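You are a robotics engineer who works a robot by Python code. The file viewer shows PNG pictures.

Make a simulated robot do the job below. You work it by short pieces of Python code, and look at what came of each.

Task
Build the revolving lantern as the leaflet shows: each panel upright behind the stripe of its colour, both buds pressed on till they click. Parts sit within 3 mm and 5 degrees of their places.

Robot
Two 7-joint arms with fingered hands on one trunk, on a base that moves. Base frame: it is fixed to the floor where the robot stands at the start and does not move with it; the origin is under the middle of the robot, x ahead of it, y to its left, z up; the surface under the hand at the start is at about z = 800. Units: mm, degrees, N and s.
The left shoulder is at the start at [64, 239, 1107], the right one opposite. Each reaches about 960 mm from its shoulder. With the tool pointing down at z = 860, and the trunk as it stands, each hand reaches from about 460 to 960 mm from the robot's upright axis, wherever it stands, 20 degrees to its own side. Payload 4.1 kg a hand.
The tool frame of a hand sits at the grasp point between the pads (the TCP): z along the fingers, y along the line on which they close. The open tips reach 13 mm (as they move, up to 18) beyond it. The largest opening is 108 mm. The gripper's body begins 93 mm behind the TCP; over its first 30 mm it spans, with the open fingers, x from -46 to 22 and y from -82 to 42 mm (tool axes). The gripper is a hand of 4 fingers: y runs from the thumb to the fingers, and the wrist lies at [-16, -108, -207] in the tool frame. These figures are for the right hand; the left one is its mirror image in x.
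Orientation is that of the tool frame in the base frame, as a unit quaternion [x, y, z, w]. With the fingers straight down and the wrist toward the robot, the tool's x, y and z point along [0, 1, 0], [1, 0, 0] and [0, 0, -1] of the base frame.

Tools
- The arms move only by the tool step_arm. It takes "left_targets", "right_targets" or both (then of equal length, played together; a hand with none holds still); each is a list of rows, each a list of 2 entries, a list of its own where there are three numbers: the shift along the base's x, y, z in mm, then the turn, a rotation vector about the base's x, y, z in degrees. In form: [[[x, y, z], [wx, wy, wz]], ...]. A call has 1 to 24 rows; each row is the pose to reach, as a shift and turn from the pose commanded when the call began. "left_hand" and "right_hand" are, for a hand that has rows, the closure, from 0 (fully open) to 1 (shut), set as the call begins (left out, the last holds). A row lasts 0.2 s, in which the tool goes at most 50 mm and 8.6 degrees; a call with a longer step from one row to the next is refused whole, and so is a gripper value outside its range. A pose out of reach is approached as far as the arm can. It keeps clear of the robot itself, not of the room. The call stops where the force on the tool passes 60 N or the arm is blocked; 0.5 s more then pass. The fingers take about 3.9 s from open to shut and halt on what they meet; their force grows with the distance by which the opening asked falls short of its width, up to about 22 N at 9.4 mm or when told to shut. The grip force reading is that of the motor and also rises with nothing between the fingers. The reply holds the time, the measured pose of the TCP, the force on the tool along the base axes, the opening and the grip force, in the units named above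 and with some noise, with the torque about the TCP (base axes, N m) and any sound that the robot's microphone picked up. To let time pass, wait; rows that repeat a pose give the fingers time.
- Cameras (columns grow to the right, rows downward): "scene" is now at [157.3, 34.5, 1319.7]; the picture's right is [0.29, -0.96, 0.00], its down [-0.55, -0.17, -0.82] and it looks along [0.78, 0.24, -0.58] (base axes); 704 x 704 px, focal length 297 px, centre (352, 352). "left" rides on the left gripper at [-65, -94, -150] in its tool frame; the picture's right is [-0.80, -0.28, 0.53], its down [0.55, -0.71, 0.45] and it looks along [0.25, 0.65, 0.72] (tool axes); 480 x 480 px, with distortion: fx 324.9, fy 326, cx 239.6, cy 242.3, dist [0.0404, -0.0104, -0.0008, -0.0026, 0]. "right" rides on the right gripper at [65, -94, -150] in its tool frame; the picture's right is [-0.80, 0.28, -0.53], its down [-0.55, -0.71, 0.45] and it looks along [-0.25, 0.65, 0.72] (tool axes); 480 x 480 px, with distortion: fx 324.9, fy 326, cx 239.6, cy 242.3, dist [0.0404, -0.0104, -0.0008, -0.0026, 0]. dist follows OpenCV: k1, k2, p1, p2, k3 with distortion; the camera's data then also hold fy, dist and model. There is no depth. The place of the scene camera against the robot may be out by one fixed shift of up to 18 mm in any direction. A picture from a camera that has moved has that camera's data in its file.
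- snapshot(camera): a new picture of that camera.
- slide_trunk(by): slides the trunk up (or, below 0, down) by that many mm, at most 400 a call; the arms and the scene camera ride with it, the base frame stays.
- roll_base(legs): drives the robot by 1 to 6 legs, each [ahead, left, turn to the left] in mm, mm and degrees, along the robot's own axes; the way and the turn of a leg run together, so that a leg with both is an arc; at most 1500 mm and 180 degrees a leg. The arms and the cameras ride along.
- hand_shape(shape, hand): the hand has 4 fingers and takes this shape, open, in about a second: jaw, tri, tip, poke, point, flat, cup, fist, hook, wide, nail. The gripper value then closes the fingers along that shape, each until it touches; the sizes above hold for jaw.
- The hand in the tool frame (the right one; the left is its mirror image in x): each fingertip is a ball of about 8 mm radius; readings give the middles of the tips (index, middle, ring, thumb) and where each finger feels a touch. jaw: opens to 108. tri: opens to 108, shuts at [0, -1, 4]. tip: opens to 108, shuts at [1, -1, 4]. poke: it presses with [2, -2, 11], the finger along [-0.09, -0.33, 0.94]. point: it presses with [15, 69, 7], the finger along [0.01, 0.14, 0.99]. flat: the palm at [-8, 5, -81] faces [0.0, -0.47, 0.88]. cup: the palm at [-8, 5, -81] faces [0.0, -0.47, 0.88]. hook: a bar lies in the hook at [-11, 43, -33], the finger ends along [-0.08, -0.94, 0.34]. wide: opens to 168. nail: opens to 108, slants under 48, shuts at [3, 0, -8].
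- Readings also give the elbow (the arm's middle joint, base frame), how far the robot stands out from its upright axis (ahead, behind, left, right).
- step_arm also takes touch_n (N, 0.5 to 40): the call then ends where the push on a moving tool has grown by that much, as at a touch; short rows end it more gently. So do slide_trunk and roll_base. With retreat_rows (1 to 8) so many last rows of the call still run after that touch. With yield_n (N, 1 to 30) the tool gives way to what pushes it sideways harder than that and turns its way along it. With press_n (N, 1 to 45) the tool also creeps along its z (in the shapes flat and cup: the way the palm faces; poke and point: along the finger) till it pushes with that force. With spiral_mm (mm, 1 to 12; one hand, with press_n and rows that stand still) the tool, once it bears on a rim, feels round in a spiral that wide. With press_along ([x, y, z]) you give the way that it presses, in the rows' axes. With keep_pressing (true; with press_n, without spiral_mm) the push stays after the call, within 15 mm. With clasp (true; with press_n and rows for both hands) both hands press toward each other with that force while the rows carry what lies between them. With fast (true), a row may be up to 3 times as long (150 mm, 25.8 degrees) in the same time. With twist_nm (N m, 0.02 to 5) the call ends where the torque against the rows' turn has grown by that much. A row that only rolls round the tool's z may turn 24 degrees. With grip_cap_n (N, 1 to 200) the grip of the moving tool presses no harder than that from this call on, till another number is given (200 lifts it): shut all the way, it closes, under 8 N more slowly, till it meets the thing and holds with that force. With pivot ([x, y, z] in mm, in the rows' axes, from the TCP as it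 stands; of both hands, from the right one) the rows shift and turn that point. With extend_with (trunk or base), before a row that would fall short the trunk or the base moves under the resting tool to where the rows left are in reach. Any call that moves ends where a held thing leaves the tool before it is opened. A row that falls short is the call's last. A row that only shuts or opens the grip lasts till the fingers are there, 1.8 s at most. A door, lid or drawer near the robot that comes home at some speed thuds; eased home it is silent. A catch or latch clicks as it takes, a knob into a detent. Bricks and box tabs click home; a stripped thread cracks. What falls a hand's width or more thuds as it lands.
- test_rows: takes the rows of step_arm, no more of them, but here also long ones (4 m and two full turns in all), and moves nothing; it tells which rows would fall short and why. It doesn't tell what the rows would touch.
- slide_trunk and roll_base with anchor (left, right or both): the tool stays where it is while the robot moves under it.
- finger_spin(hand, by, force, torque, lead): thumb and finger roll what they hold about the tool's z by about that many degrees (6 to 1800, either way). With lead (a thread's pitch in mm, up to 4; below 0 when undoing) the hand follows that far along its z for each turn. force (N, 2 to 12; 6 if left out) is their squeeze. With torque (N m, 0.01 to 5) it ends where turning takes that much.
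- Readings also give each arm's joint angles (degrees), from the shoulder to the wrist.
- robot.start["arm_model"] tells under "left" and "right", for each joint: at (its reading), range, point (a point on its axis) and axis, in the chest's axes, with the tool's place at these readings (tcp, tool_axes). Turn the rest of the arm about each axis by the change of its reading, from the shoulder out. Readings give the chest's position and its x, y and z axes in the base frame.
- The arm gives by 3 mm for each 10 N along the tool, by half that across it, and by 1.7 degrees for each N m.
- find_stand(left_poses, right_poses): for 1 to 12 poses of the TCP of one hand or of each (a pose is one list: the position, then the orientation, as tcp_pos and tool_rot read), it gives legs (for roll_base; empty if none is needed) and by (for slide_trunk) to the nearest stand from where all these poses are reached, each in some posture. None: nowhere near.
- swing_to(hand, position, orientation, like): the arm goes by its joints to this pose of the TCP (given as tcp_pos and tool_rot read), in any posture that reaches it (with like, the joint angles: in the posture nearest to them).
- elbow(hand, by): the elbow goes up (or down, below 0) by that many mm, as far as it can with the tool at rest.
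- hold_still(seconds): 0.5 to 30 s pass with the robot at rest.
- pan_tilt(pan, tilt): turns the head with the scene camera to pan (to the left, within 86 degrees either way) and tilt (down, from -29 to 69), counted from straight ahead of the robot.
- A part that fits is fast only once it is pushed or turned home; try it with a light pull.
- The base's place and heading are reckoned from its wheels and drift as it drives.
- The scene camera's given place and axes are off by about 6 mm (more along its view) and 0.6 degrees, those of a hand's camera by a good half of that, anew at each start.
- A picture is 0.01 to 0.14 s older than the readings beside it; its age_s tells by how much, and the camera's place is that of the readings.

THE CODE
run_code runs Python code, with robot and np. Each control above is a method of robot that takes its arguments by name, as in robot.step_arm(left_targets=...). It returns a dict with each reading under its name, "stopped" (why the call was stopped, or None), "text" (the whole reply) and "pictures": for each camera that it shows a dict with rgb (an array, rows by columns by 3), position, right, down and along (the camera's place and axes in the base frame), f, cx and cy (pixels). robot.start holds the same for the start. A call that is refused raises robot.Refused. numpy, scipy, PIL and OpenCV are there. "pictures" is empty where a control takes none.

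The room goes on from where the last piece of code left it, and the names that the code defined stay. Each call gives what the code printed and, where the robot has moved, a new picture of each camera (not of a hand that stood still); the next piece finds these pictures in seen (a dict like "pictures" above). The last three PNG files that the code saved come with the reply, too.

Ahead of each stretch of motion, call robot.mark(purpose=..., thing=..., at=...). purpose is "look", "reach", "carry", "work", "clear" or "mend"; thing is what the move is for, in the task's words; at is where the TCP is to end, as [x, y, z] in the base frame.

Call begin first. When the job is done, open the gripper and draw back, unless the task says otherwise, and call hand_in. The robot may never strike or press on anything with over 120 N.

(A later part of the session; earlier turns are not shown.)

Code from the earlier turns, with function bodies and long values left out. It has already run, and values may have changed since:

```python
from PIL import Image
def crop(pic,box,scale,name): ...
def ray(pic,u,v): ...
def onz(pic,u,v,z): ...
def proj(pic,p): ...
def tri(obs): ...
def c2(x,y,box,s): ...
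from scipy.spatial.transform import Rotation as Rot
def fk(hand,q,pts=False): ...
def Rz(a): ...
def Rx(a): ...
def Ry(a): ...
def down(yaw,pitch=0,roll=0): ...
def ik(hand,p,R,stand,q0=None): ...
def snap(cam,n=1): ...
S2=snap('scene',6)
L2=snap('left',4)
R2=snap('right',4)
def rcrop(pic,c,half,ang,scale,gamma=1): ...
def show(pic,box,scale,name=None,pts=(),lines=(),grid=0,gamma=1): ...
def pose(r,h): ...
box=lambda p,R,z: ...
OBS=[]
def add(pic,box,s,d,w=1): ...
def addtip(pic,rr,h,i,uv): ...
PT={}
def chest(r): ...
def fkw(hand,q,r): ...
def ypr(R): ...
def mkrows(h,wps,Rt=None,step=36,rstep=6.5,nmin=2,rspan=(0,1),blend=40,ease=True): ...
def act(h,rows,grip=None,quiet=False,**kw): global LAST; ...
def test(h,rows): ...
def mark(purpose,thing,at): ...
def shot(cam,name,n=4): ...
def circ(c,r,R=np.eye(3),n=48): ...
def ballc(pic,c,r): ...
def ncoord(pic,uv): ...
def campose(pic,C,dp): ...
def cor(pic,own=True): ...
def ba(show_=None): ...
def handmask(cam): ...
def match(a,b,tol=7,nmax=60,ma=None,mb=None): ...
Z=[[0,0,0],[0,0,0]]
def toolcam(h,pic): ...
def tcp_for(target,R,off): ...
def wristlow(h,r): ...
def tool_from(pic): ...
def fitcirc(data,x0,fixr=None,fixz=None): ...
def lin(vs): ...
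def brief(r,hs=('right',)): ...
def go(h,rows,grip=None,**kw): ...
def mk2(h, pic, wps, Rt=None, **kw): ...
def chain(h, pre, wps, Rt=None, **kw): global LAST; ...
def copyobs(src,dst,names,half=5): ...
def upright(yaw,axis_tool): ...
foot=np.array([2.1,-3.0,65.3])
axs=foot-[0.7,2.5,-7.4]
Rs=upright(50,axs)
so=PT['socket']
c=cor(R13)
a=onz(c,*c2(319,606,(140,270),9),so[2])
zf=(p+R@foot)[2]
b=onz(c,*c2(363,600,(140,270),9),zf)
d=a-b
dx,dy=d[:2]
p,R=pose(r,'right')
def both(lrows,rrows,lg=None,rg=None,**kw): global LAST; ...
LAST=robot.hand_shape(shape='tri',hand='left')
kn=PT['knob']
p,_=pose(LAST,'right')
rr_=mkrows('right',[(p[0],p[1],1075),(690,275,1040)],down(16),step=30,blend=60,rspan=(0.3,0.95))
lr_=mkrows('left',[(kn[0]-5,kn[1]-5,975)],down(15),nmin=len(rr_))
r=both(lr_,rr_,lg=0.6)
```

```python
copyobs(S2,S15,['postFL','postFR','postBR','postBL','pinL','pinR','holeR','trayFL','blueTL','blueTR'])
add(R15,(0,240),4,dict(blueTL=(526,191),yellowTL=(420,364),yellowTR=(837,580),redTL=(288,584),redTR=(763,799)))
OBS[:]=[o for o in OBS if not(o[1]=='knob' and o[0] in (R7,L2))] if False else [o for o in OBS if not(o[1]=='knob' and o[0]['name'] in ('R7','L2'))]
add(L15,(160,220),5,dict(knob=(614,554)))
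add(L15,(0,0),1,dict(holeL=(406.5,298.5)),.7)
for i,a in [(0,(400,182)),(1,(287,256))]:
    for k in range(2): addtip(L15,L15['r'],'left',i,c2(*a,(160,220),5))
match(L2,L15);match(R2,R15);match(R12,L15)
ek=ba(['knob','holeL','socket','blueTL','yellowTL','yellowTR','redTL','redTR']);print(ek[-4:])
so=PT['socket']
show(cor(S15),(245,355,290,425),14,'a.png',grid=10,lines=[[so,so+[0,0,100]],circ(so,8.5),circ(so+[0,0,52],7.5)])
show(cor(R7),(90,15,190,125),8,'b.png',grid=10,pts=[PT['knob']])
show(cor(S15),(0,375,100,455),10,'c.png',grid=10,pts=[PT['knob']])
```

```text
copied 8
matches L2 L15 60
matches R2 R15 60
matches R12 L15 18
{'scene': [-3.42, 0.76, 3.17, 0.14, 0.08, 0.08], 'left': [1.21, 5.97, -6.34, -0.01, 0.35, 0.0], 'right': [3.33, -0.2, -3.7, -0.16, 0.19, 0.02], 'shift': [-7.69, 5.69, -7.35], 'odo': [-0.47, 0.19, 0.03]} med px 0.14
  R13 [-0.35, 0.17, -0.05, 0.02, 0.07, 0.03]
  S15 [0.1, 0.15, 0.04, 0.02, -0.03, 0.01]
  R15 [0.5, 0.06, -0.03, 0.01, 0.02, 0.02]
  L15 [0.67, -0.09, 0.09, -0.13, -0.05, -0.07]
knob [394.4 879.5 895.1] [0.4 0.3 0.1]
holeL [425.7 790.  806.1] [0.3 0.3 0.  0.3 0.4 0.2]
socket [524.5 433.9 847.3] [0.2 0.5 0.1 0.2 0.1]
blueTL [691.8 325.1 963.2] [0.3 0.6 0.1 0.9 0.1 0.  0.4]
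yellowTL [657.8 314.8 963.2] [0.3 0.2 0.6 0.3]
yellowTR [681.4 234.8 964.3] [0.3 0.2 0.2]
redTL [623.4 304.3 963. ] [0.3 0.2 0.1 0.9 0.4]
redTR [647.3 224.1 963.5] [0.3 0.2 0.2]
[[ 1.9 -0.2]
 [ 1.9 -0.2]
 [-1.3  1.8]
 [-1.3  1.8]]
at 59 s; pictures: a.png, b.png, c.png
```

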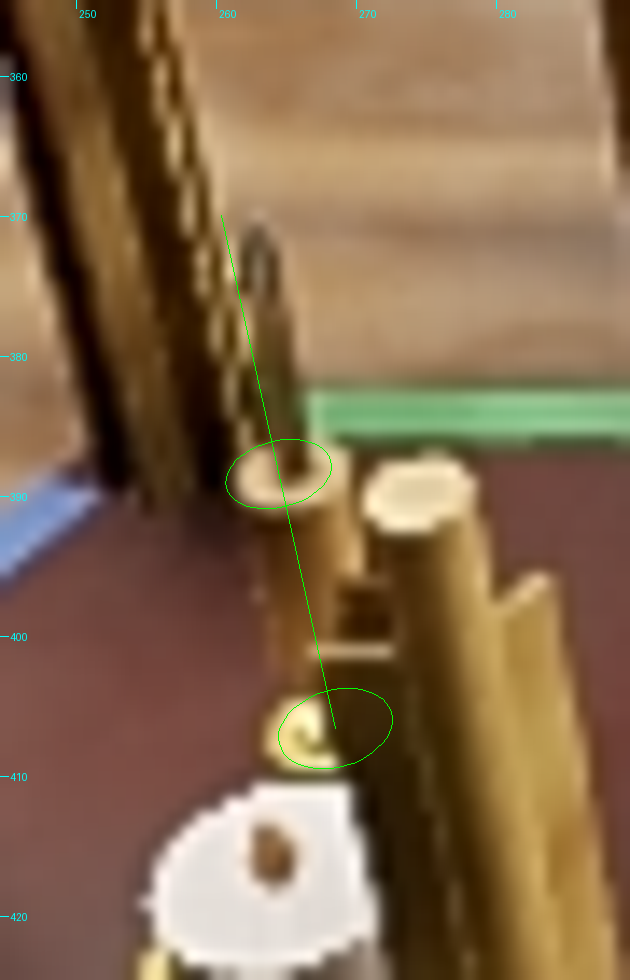

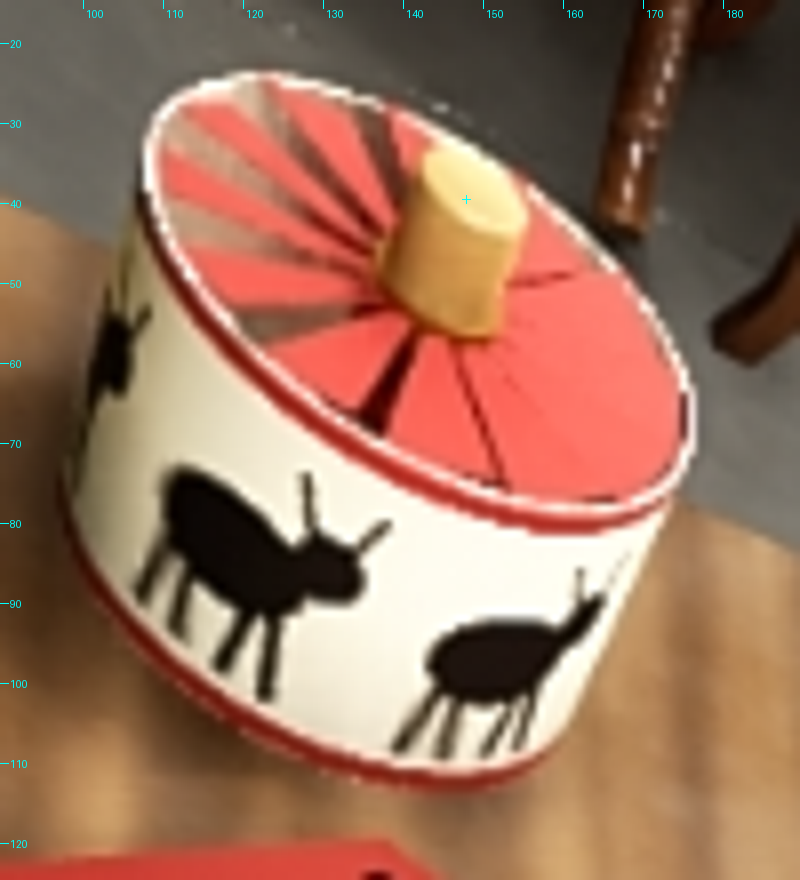

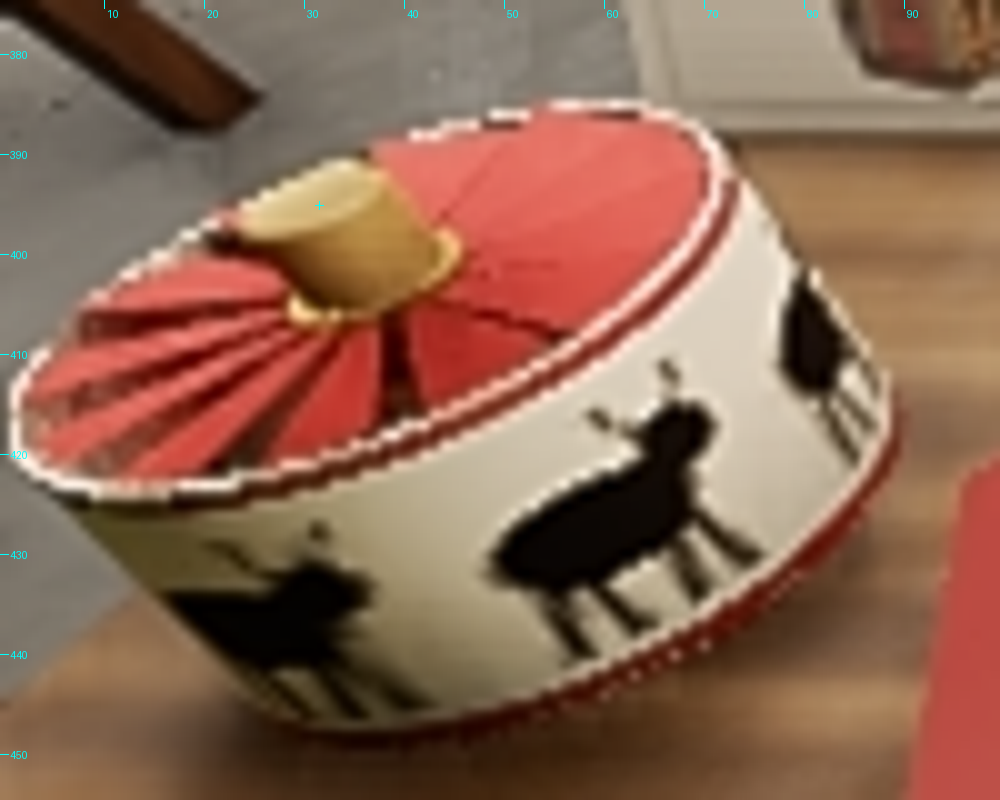

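```python
add(R7,(90,15),8,dict(knob=(474,189)));add(S15,(0,375),10,dict(knob=(311,200)))
ek=ba(['knob','holeL','socket']);kn=PT['knob']
mark("reach","drum",(kn[0],kn[1],890))
r=go('left',mk2('left',L15,[tcp_for(kn+[0,0,22],down(15),[0,0,0])],down(15),step=18))
shot('left','L16');shot('scene','S16')
p,R=pose(r,'left')
show(cor(L16),(160,200,400,420),5,'a.png',grid=20,pts=[kn],lines=[circ(kn,9.5),circ(kn-[0,0,22],9.5),circ(kn-[0,0,22],52)]+[ballc(cor(L16),p+R@np.array(t),7) for t in r['left_fingertips']])
show(cor(S16),(0,340,100,455),9,'b.png',grid=10,pts=[kn],lines=[ballc(cor(S16),p+R@np.array(t),7) for t in r['left_fingertips']])
```

```text
{'scene': [-3.52, 0.89, 2.93, 0.17, 0.08, 0.08], 'left': [1.18, 6.0, -6.28, -0.0, 0.36, 0.0], 'right': [3.31, -0.22, -3.78, -0.16, 0.19, 0.0], 'shift': [-7.63, 5.63, -7.58], 'odo': [-0.46, -0.03, 0.04]} med px 0.14
  R13 [-0.34, 0.14, -0.06, 0.02, 0.07, 0.03]
  S15 [0.12, 0.21, -0.01, 0.0, -0.03, 0.01]
  R15 [0.51, 0.05, -0.02, 0.01, 0.02, 0.02]
  L15 [0.69, -0.12, 0.04, -0.13, -0.05, -0.07]
knob [394.  878.9 896.7] [0.8 0.1 0.3 0.8 0.3]
holeL [425.6 789.8 806.3] [0.3 0.4 0.1 0.3 0.2 0.3]
socket [524.4 433.8 847.3] [0.2 0.5 0.1 0.2 0.1]
left t 60.7 p [393.2 877.6 920.4] ypr [15.1  0.2 -0.5] F [-0.9, 0.6, 0.6] T [0.01, -0.02, -0.01] w 43.6 gf 0.1 stop None
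   tips [[-10.2, 28.8, 4.6], [10.7, 28.6, 3.8], [27.5, -7.9, -58.9], [1.4, -29.3, 2.7]] q [15.5, 85.2, -7.5, 92.7, 80.4, -60.9, 10.1] chest z 1104.5
at 61 s; pictures: scene, left, a.png, b.png
```

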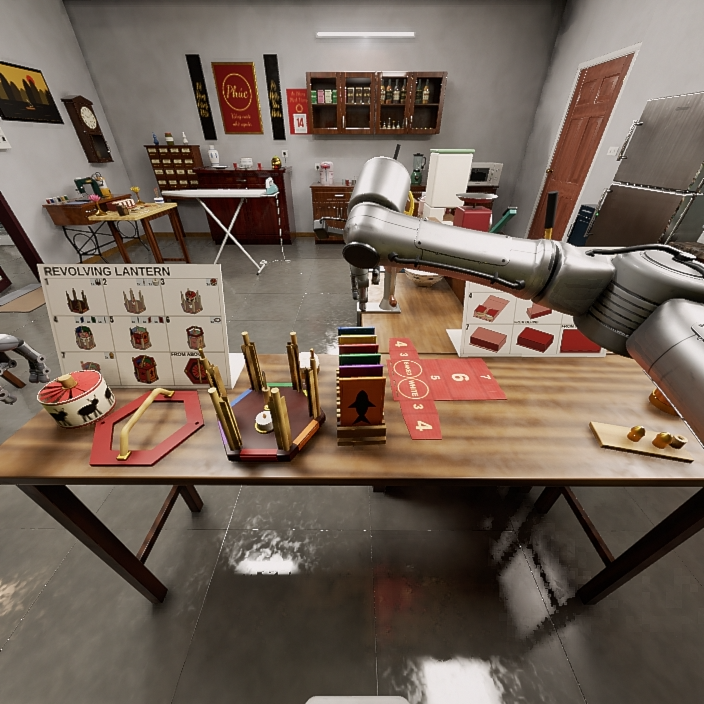

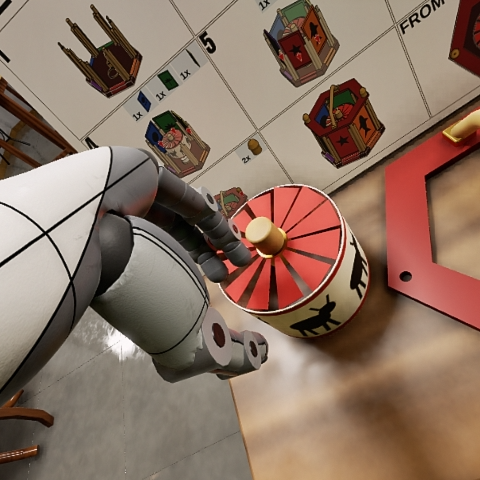

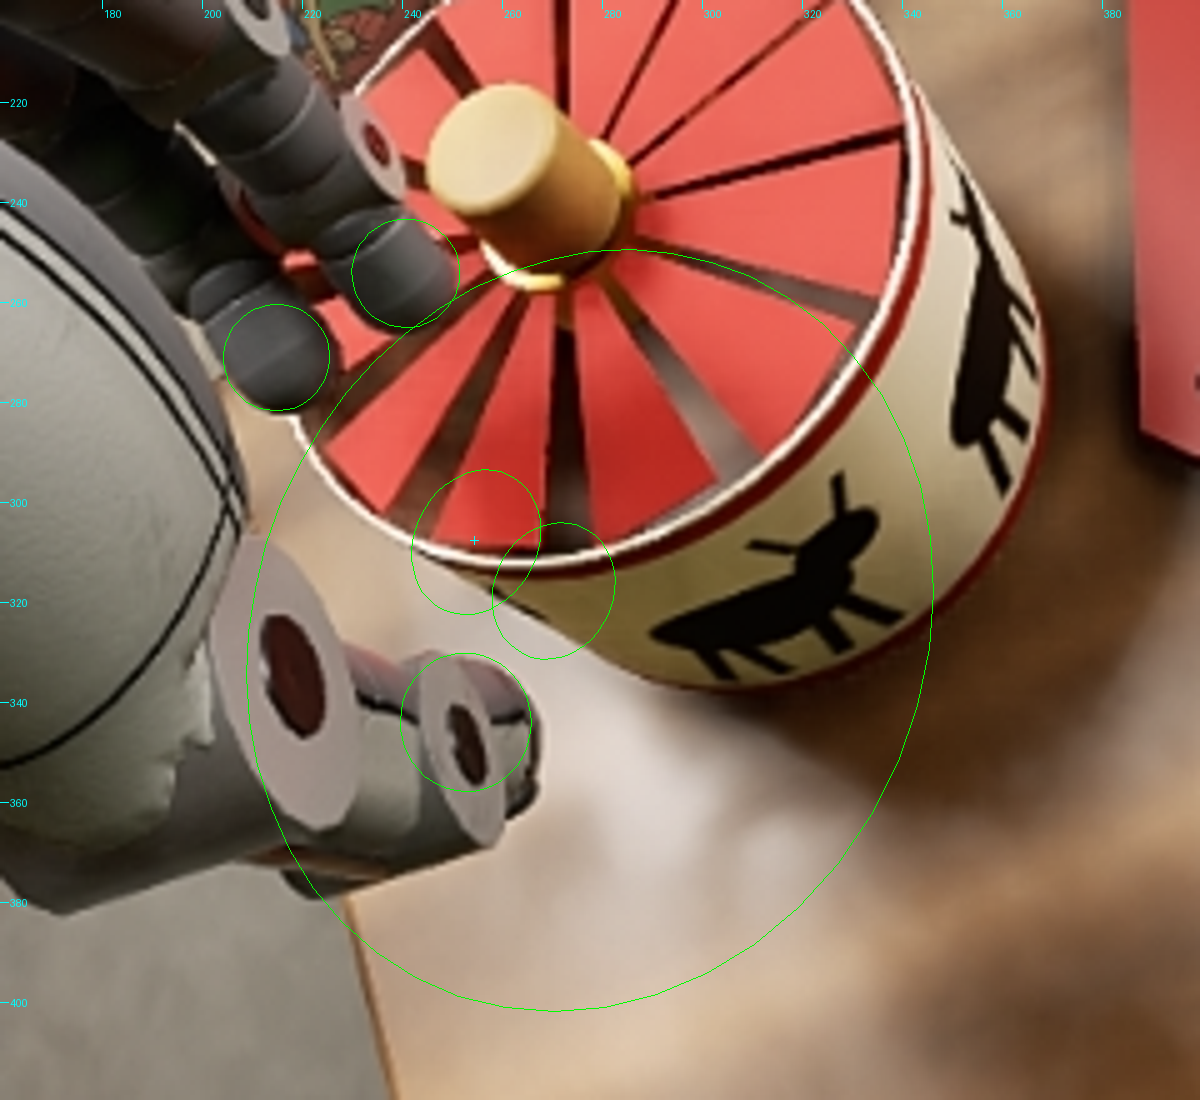

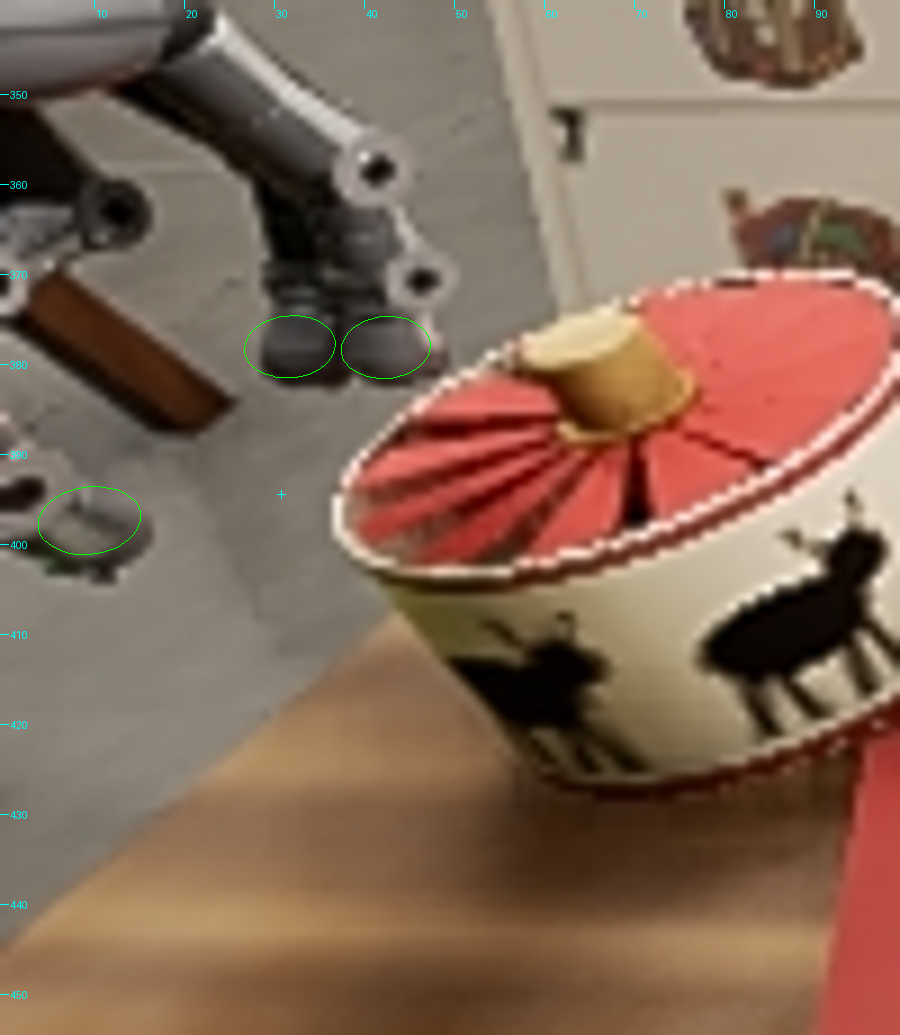

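```python
print(LAST['text'])
shot('left','L16b');shot('scene','S16b')
print('still?',np.abs(L16b['rgb'].astype(int)-L16['rgb']).mean())
add(L16,(160,200),5,dict(knob2=(492,149)));add(S16,(0,340),9,dict(knob2=(582,340)))
add(L16,(0,0),1,dict(holeL=(405.3,276.2)),.7)
copyobs(S2,S16,['postFL','postFR','postBR','postBL','pinL','pinR','holeR','trayFL','blueTL','blueTR'])
for i,a in [(0,(397,350)),(1,(305,352)),(3,(100,535))]: addtip(S16,L16['r'],'left',i,c2(*a,(0,340),9))
m=handmask('left');m[170:430,200:385]=0
match(L15,L16,ma=m,mb=m)
add(L15,(160,220),5,dict(leafL=(331,366)));add(S2,(0,230),5,dict(leafR=(1156,795),leafTL=(187,174),leafTR=(1104,176)));add(L2,(0,0),2,dict(leafR=(761,276),leafTL=(123,294)));add(R12,(0,0),1,dict(leafR=(144.5,265.5),leafTR=(314.5,135),leafL=(35,49)),.7)
ek=ba(['knob','knob2','holeL','holeR','leafL','leafR','leafTL','leafTR'])
for n in ('knob2','leafL','leafR','leafTL','leafTR'): print(n,Rz(-14.3)@PT[n])
d=np.abs(S16['rgb'].astype(int)-S15['rgb']).max(2).astype(np.uint8)
Image.fromarray(d[230:500]).resize((1408,540)).save('a.png')
```

```text
time_s: 60.7
left_tcp_pos: [393.2, 877.6, 920.4]
left_tool_rot: [0.608, 0.794, -0.004, 0.002]
left_contact_force: [-0.9, 0.6, 0.6]
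left_ft_torque: [0.01, -0.02, -0.01]
left_gripper_width: 43.6
left_finger_force: 0.1
left_shape: tri
left_fingertips: [[-10.2, 28.8, 4.6], [10.7, 28.6, 3.8], [27.5, -7.9, -58.9], [1.4, -29.3, 2.7]]
left_joint angles: [15.5, 85.2, -7.5, 92.7, 80.4, -60.9, 10.1]
left_elbow: [-34.9, 731.6, 1081.3]
right_tcp_pos: [690.1, 275.6, 1041.7]
right_tool_rot: [0.6, 0.8, 0.001, 0.0]
right_contact_force: [-0.4, -0.2, 0.2]
right_ft_torque: [0.02, 0.04, 0.01]
right_gripper_width: 35.3
right_finger_force: 0.0
right_shape: tri
right_fingertips: [[10.0, 24.7, 5.3], [-9.9, 25.4, 3.6], [-27.6, -7.5, -59.9], [-1.9, -26.3, 3.4]]
right_joint angles: [89.2, 35.7, -64.6, 93.9, 59.6, -87.5, 73.0]
right_elbow: [508.8, -99.5, 1161.7]
left joints allow a turn about the tool's z of: [80.0, -170.0]
trunk travel left (down, up): [-612.0, 328.0]
robot x, y, heading: [-20.7, 99.2, 14.3]
stands out: [799.0, 289.0, 710.0, 384.0]
chest position: [-18.2, 101.8, 1104.5]
chest axes: [[0.9689, 0.2474, -0.0041], [-0.2474, 0.9689, -0.0022], [0.0034, 0.0032, 1.0]]
head pan, tilt: [0.1, 34.9]
still? 4.391901041666666
copied 8
matches L15 L16 60
{'scene': [-3.29, 0.86, 2.82, 0.17, 0.05, 0.09], 'left': [1.27, 5.9, -6.91, -0.02, 0.32, -0.01], 'right': [3.35, -0.2, -4.18, -0.13, 0.17, -0.0], 'shift': [-7.73, 5.58, -7.33], 'odo': [-0.42, -0.08, 0.04]} med px 0.13
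  R15 [0.54, 0.04, -0.01, -0.0, 0.01, 0.01]
  L15 [0.51, -0.04, 0.23, -0.11, -0.03, -0.07]
  L16 [0.16, -0.03, -0.09, -0.0, -0.05, 0.04]
  S16 [0.03, 0.06, 0.04, 0.05, -0.01, 0.0]
knob [393.5 878.8 897.3] [0.9 0.  0.3 0.8 0.2]
knob2 [451.8 869.1 898. ] [0.  0.2]
holeL [425.2 789.9 806.8] [0.3 0.3 0.1 0.3 0.3 0.2 0.2]
holeR [475.1 588.6 807.6] [0.2 0.1 0.1 0.5 0.6 0.4 0.6 0.1 0.2 0.4]
leafL [495.2 989.3 804.3] [0.1 0.2]
leafR [599.1 583.3 801.1] [0.6 0.4 0.9]
leafTL [ 604.6 1018.3 1082. ] [0.2 0.2]
leafTR [ 713.3  612.8 1080. ] [0.1 0.1]
knob2 [652.4 730.6 898. ]
leafL [724.2 836.3 804.3]
leafR [724.6 417.3 801.1]
leafTL [ 837.3  837.4 1082. ]
leafTR [ 842.5  417.6 1080. ]
at 61 s; pictures: a.png
```

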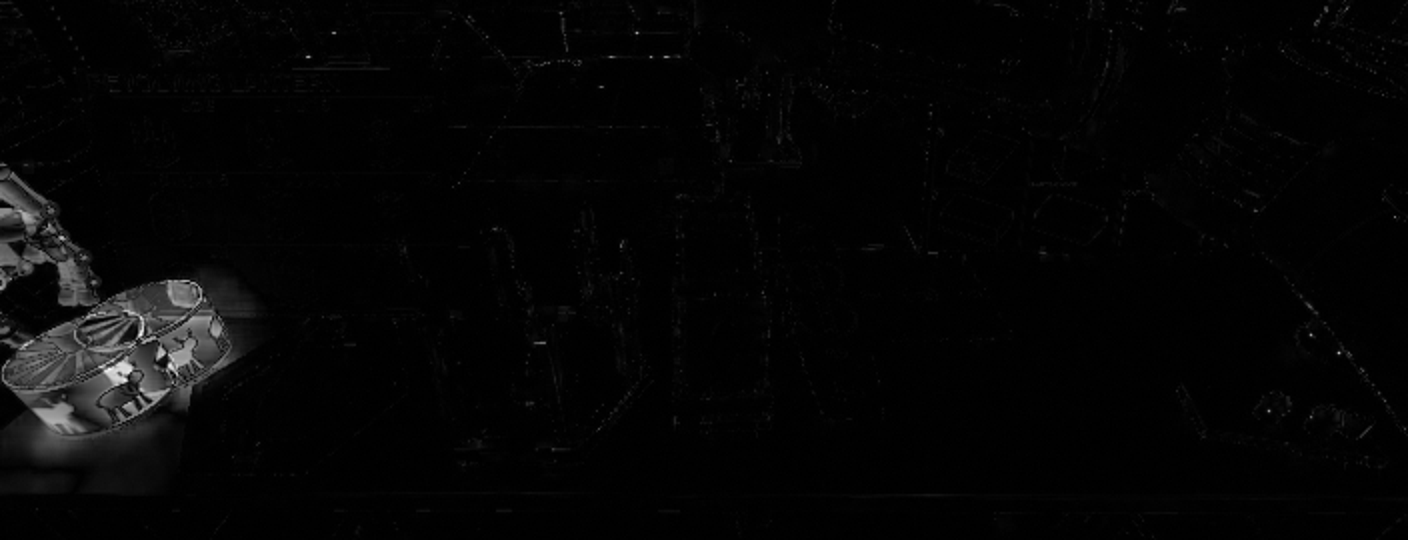

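```python
kn=PT['knob2']
mark("reach","drum",(kn[0],kn[1],892))
r=go('left',mk2('left',L16,[kn+[0,0,20]],down(15),step=18))
shot('left','L17');shot('scene','S17')
p,R=pose(r,'left')
show(cor(L17),(160,200,400,420),4,'a.png',grid=20,pts=[kn],lines=[circ(kn,9.5),circ(kn-[0,0,22],9.5),circ(kn-[0,0,22],52)]+[ballc(cor(L17),p+R@np.array(t),7) for t in r['left_fingertips']])
show(cor(S17),(20,330,130,440),7,'b.png',grid=10,pts=[kn],lines=[ballc(cor(S17),p+R@np.array(t),7) for t in r['left_fingertips']])
```

```text
left t 62.1 p [451.5 869.  916.8] ypr [15.3 -0.   0.2] F [0.1, -0.8, -0.6] T [0.03, -0.01, -0.03] w 43.6 gf 0.1 stop None
   tips [[-10.2, 28.8, 4.6], [10.7, 28.6, 3.8], [27.5, -7.9, -58.9], [1.4, -29.3, 2.7]] q [28.9, 78.3, -15.8, 87.7, 73.9, -64.8, 11.2] chest z 1104.4
at 62 s; pictures: scene, left, a.png, b.png
```

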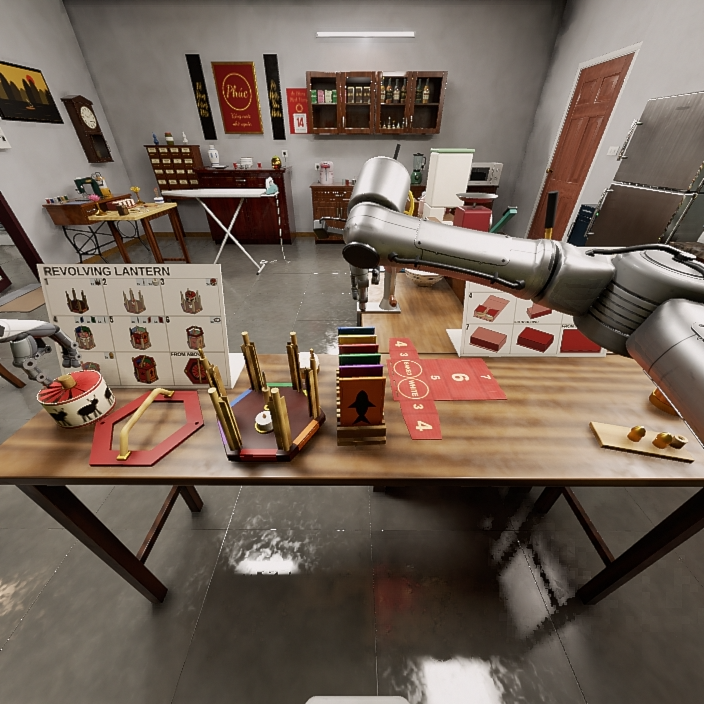

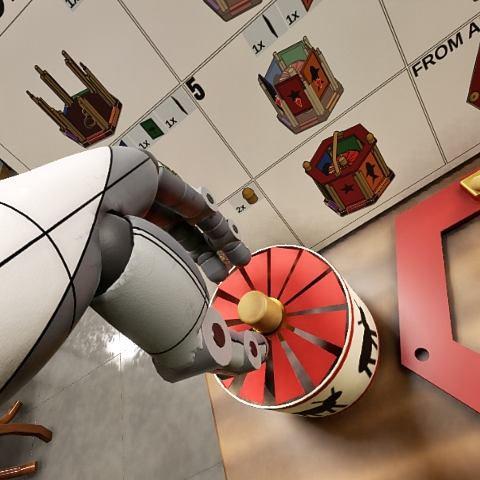

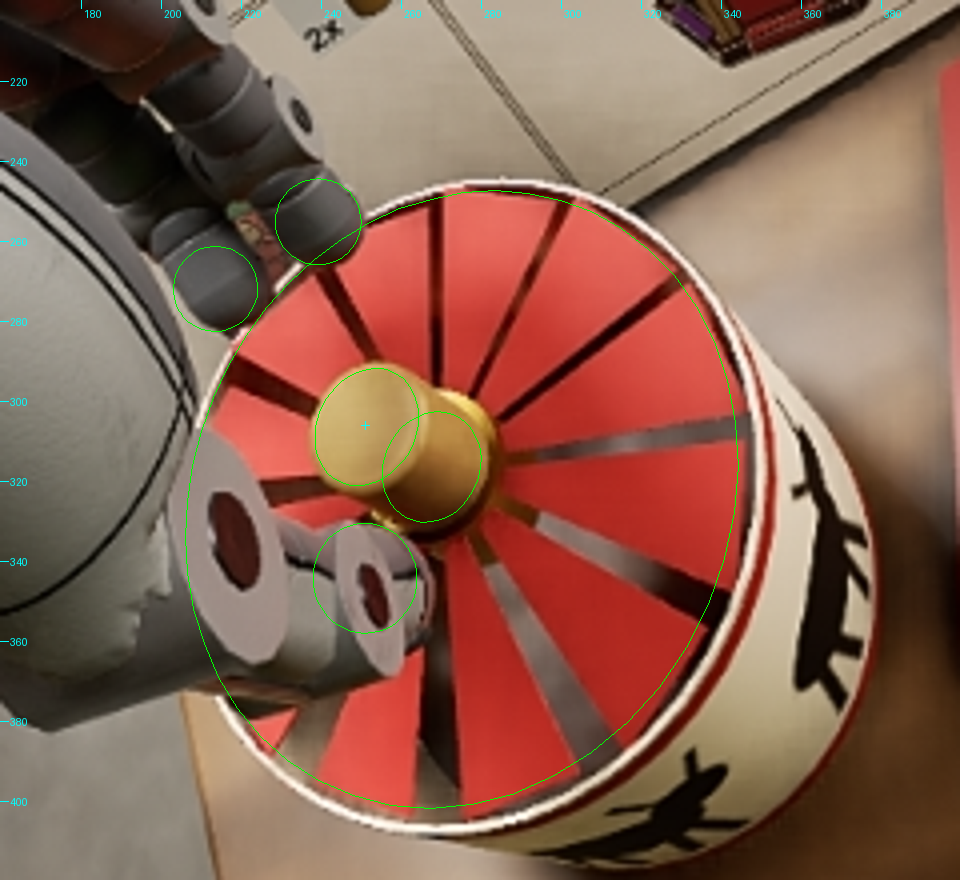

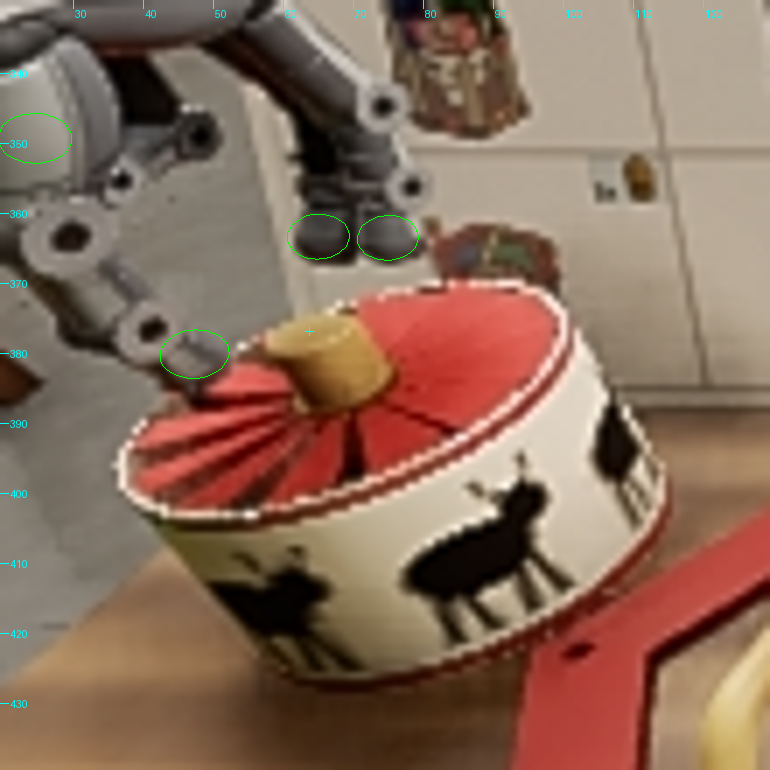

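```python
add(L17,(160,200),4,dict(knob2=(370,427)))
r=go('left',mkrows('left',[(kn[0]+.3,kn[1]-.5,892.3)],down(15),step=10))
shot('left','L18a')
r=act('left',[Z],grip=1,grip_cap_n=10)
shot('left','L18');shot('scene','S18')
show(cor(L18a),(150,200,400,420),4,'a.png',grid=20,pts=[kn],lines=[circ(kn-[0,0,23],54.5),circ(kn-[0,0,94],54.5)])
show(cor(L18),(150,200,400,420),4,'b.png',grid=20,pts=[kn],lines=[circ(kn-[0,0,23],54.5),circ(kn-[0,0,94],54.5)])
```

```text
left t 63.5 p [450.9 868.8 892.6] ypr [14.7 -0.2 -0.1] F [-0.1, 0.7, -0.1] T [0.0, 0.0, 0.02] w 43.6 gf 0.2 stop None
   tips [[-10.2, 28.8, 4.6], [10.7, 28.6, 3.8], [27.5, -7.9, -58.9], [1.4, -29.3, 2.7]] q [27.3, 77.0, -16.1, 87.2, 73.0, -62.7, 10.3] chest z 1104.4
left t 65.6 p [450.9 868.8 892.1] ypr [14.7 -0.2 -0.1] F [-1.1, 0.1, 0.3] T [0.01, 0.0, -0.01] w 14.0 gf 7.6 stop None
   tips [[-8.8, 11.0, 4.4], [9.0, 12.0, 3.6], [26.9, -8.4, -65.1], [1.6, -19.2, 3.3]] q [27.3, 76.9, -16.1, 87.2, 73.0, -62.7, 10.4] chest z 1104.4
    left_mean force : [0.18, -0.02, 0.02]
    left_touch : [[-7.1, 6.6, 3.7], [6.1, 5.4, 4.0], None, [0.6, -12.5, 2.4]]
    right_mean force : [0.07, -0.15, -0.19]
at 66 s; pictures: scene, left, a.png, b.png
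```

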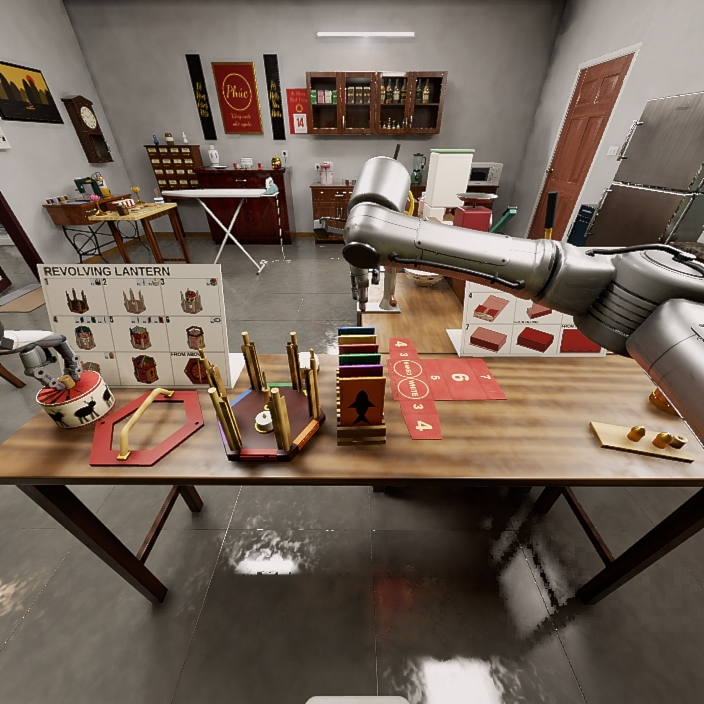

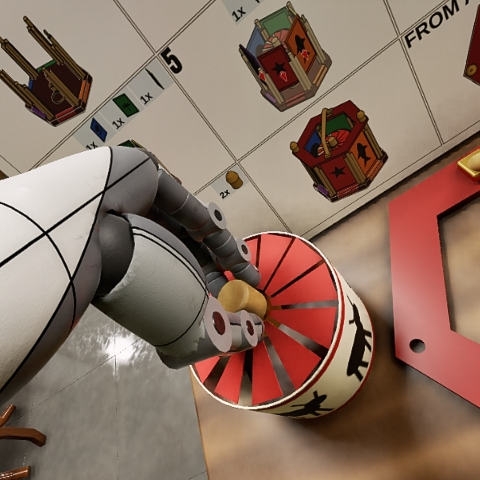

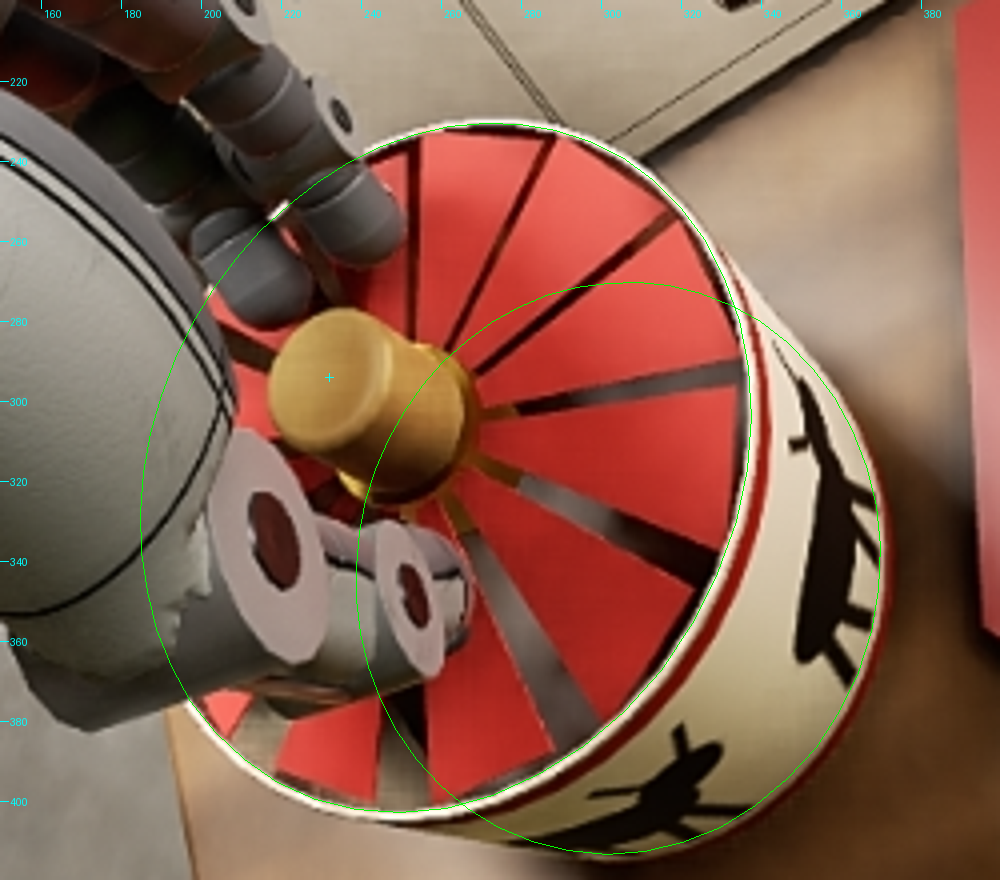

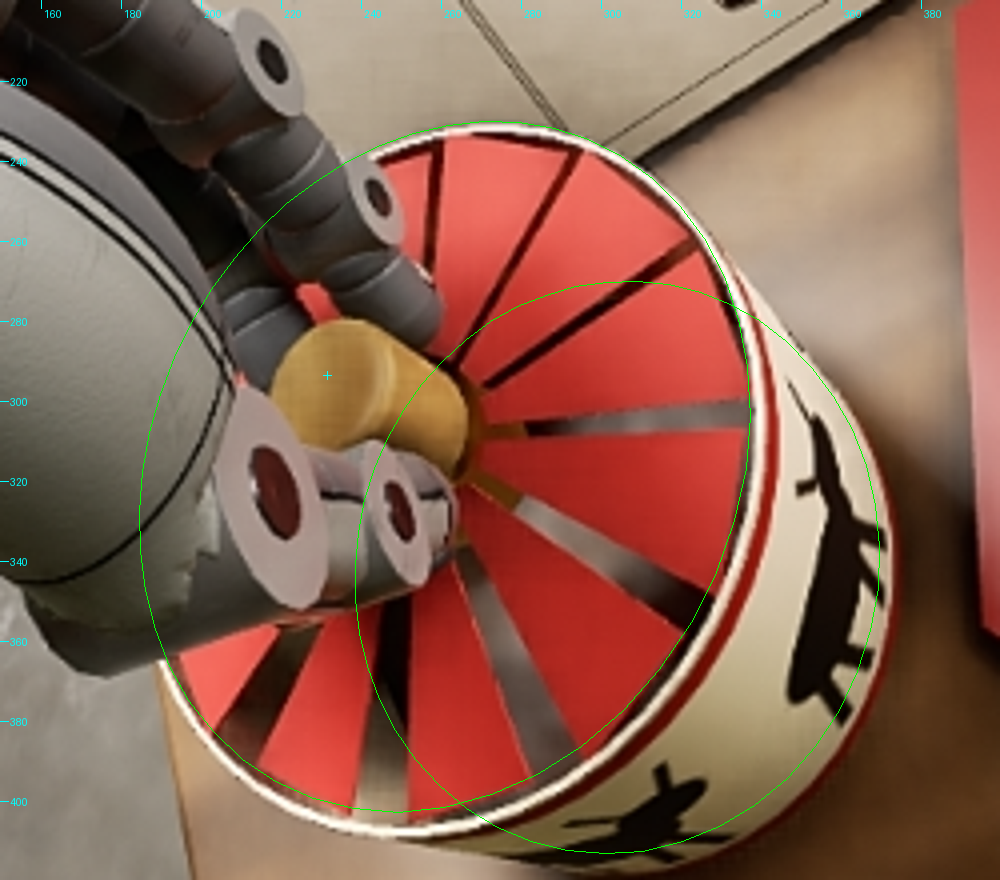

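```python
add(L18a,(150,200),4,dict(knob2=(330,379)))
m=handmask('left');m[170:430,180:385]=0
match(L16,L17,ma=m,mb=m);match(L17,L18a,ma=m,mb=m)
mark("carry","drum",(so[0],so[1],965))
rows=chain('left',[(0,0,5),(0,0,14)],[(445,865,1080),(495,550,1115)],down(-12),step=36,blend=110,rspan=(0.2,0.95))
r=go('left',rows)
shot('left','L19');shot('scene','S19',6)
show(cor(L19),(170,180,480,480),4,'a.png',grid=20,pts=[PT[n] for n in ('socket','postFL','postFR','postBL','postBR','pinL','pinR')]+[PT['socket']+[0,0,100]])
show(cor(S19),(100,250,340,440),5,'b.png',grid=20)
```

```text
matches L16 L17 60
matches L17 L18a 60
left t 69.5 p [ 494.8  549.2 1115. ] ypr [-11.8   0.2   0.5] F [0.2, 1.2, 0.3] T [-0.02, -0.01, -0.03] w 13.7 gf 10.0 stop None
   tips [[-8.8, 11.0, 4.4], [10.2, 11.2, 4.1], [27.5, -4.7, -71.2], [1.6, -19.2, 3.3]] q [61.0, 71.4, -21.2, 115.9, 85.1, -90.7, 28.2] chest z 1105.2
    left_touch : [[-7.0, 5.8, 3.0], [7.8, 5.7, 3.8], None, [0.8, -13.6, 3.2]]
at 69 s; pictures: scene, left, a.png, b.png
```

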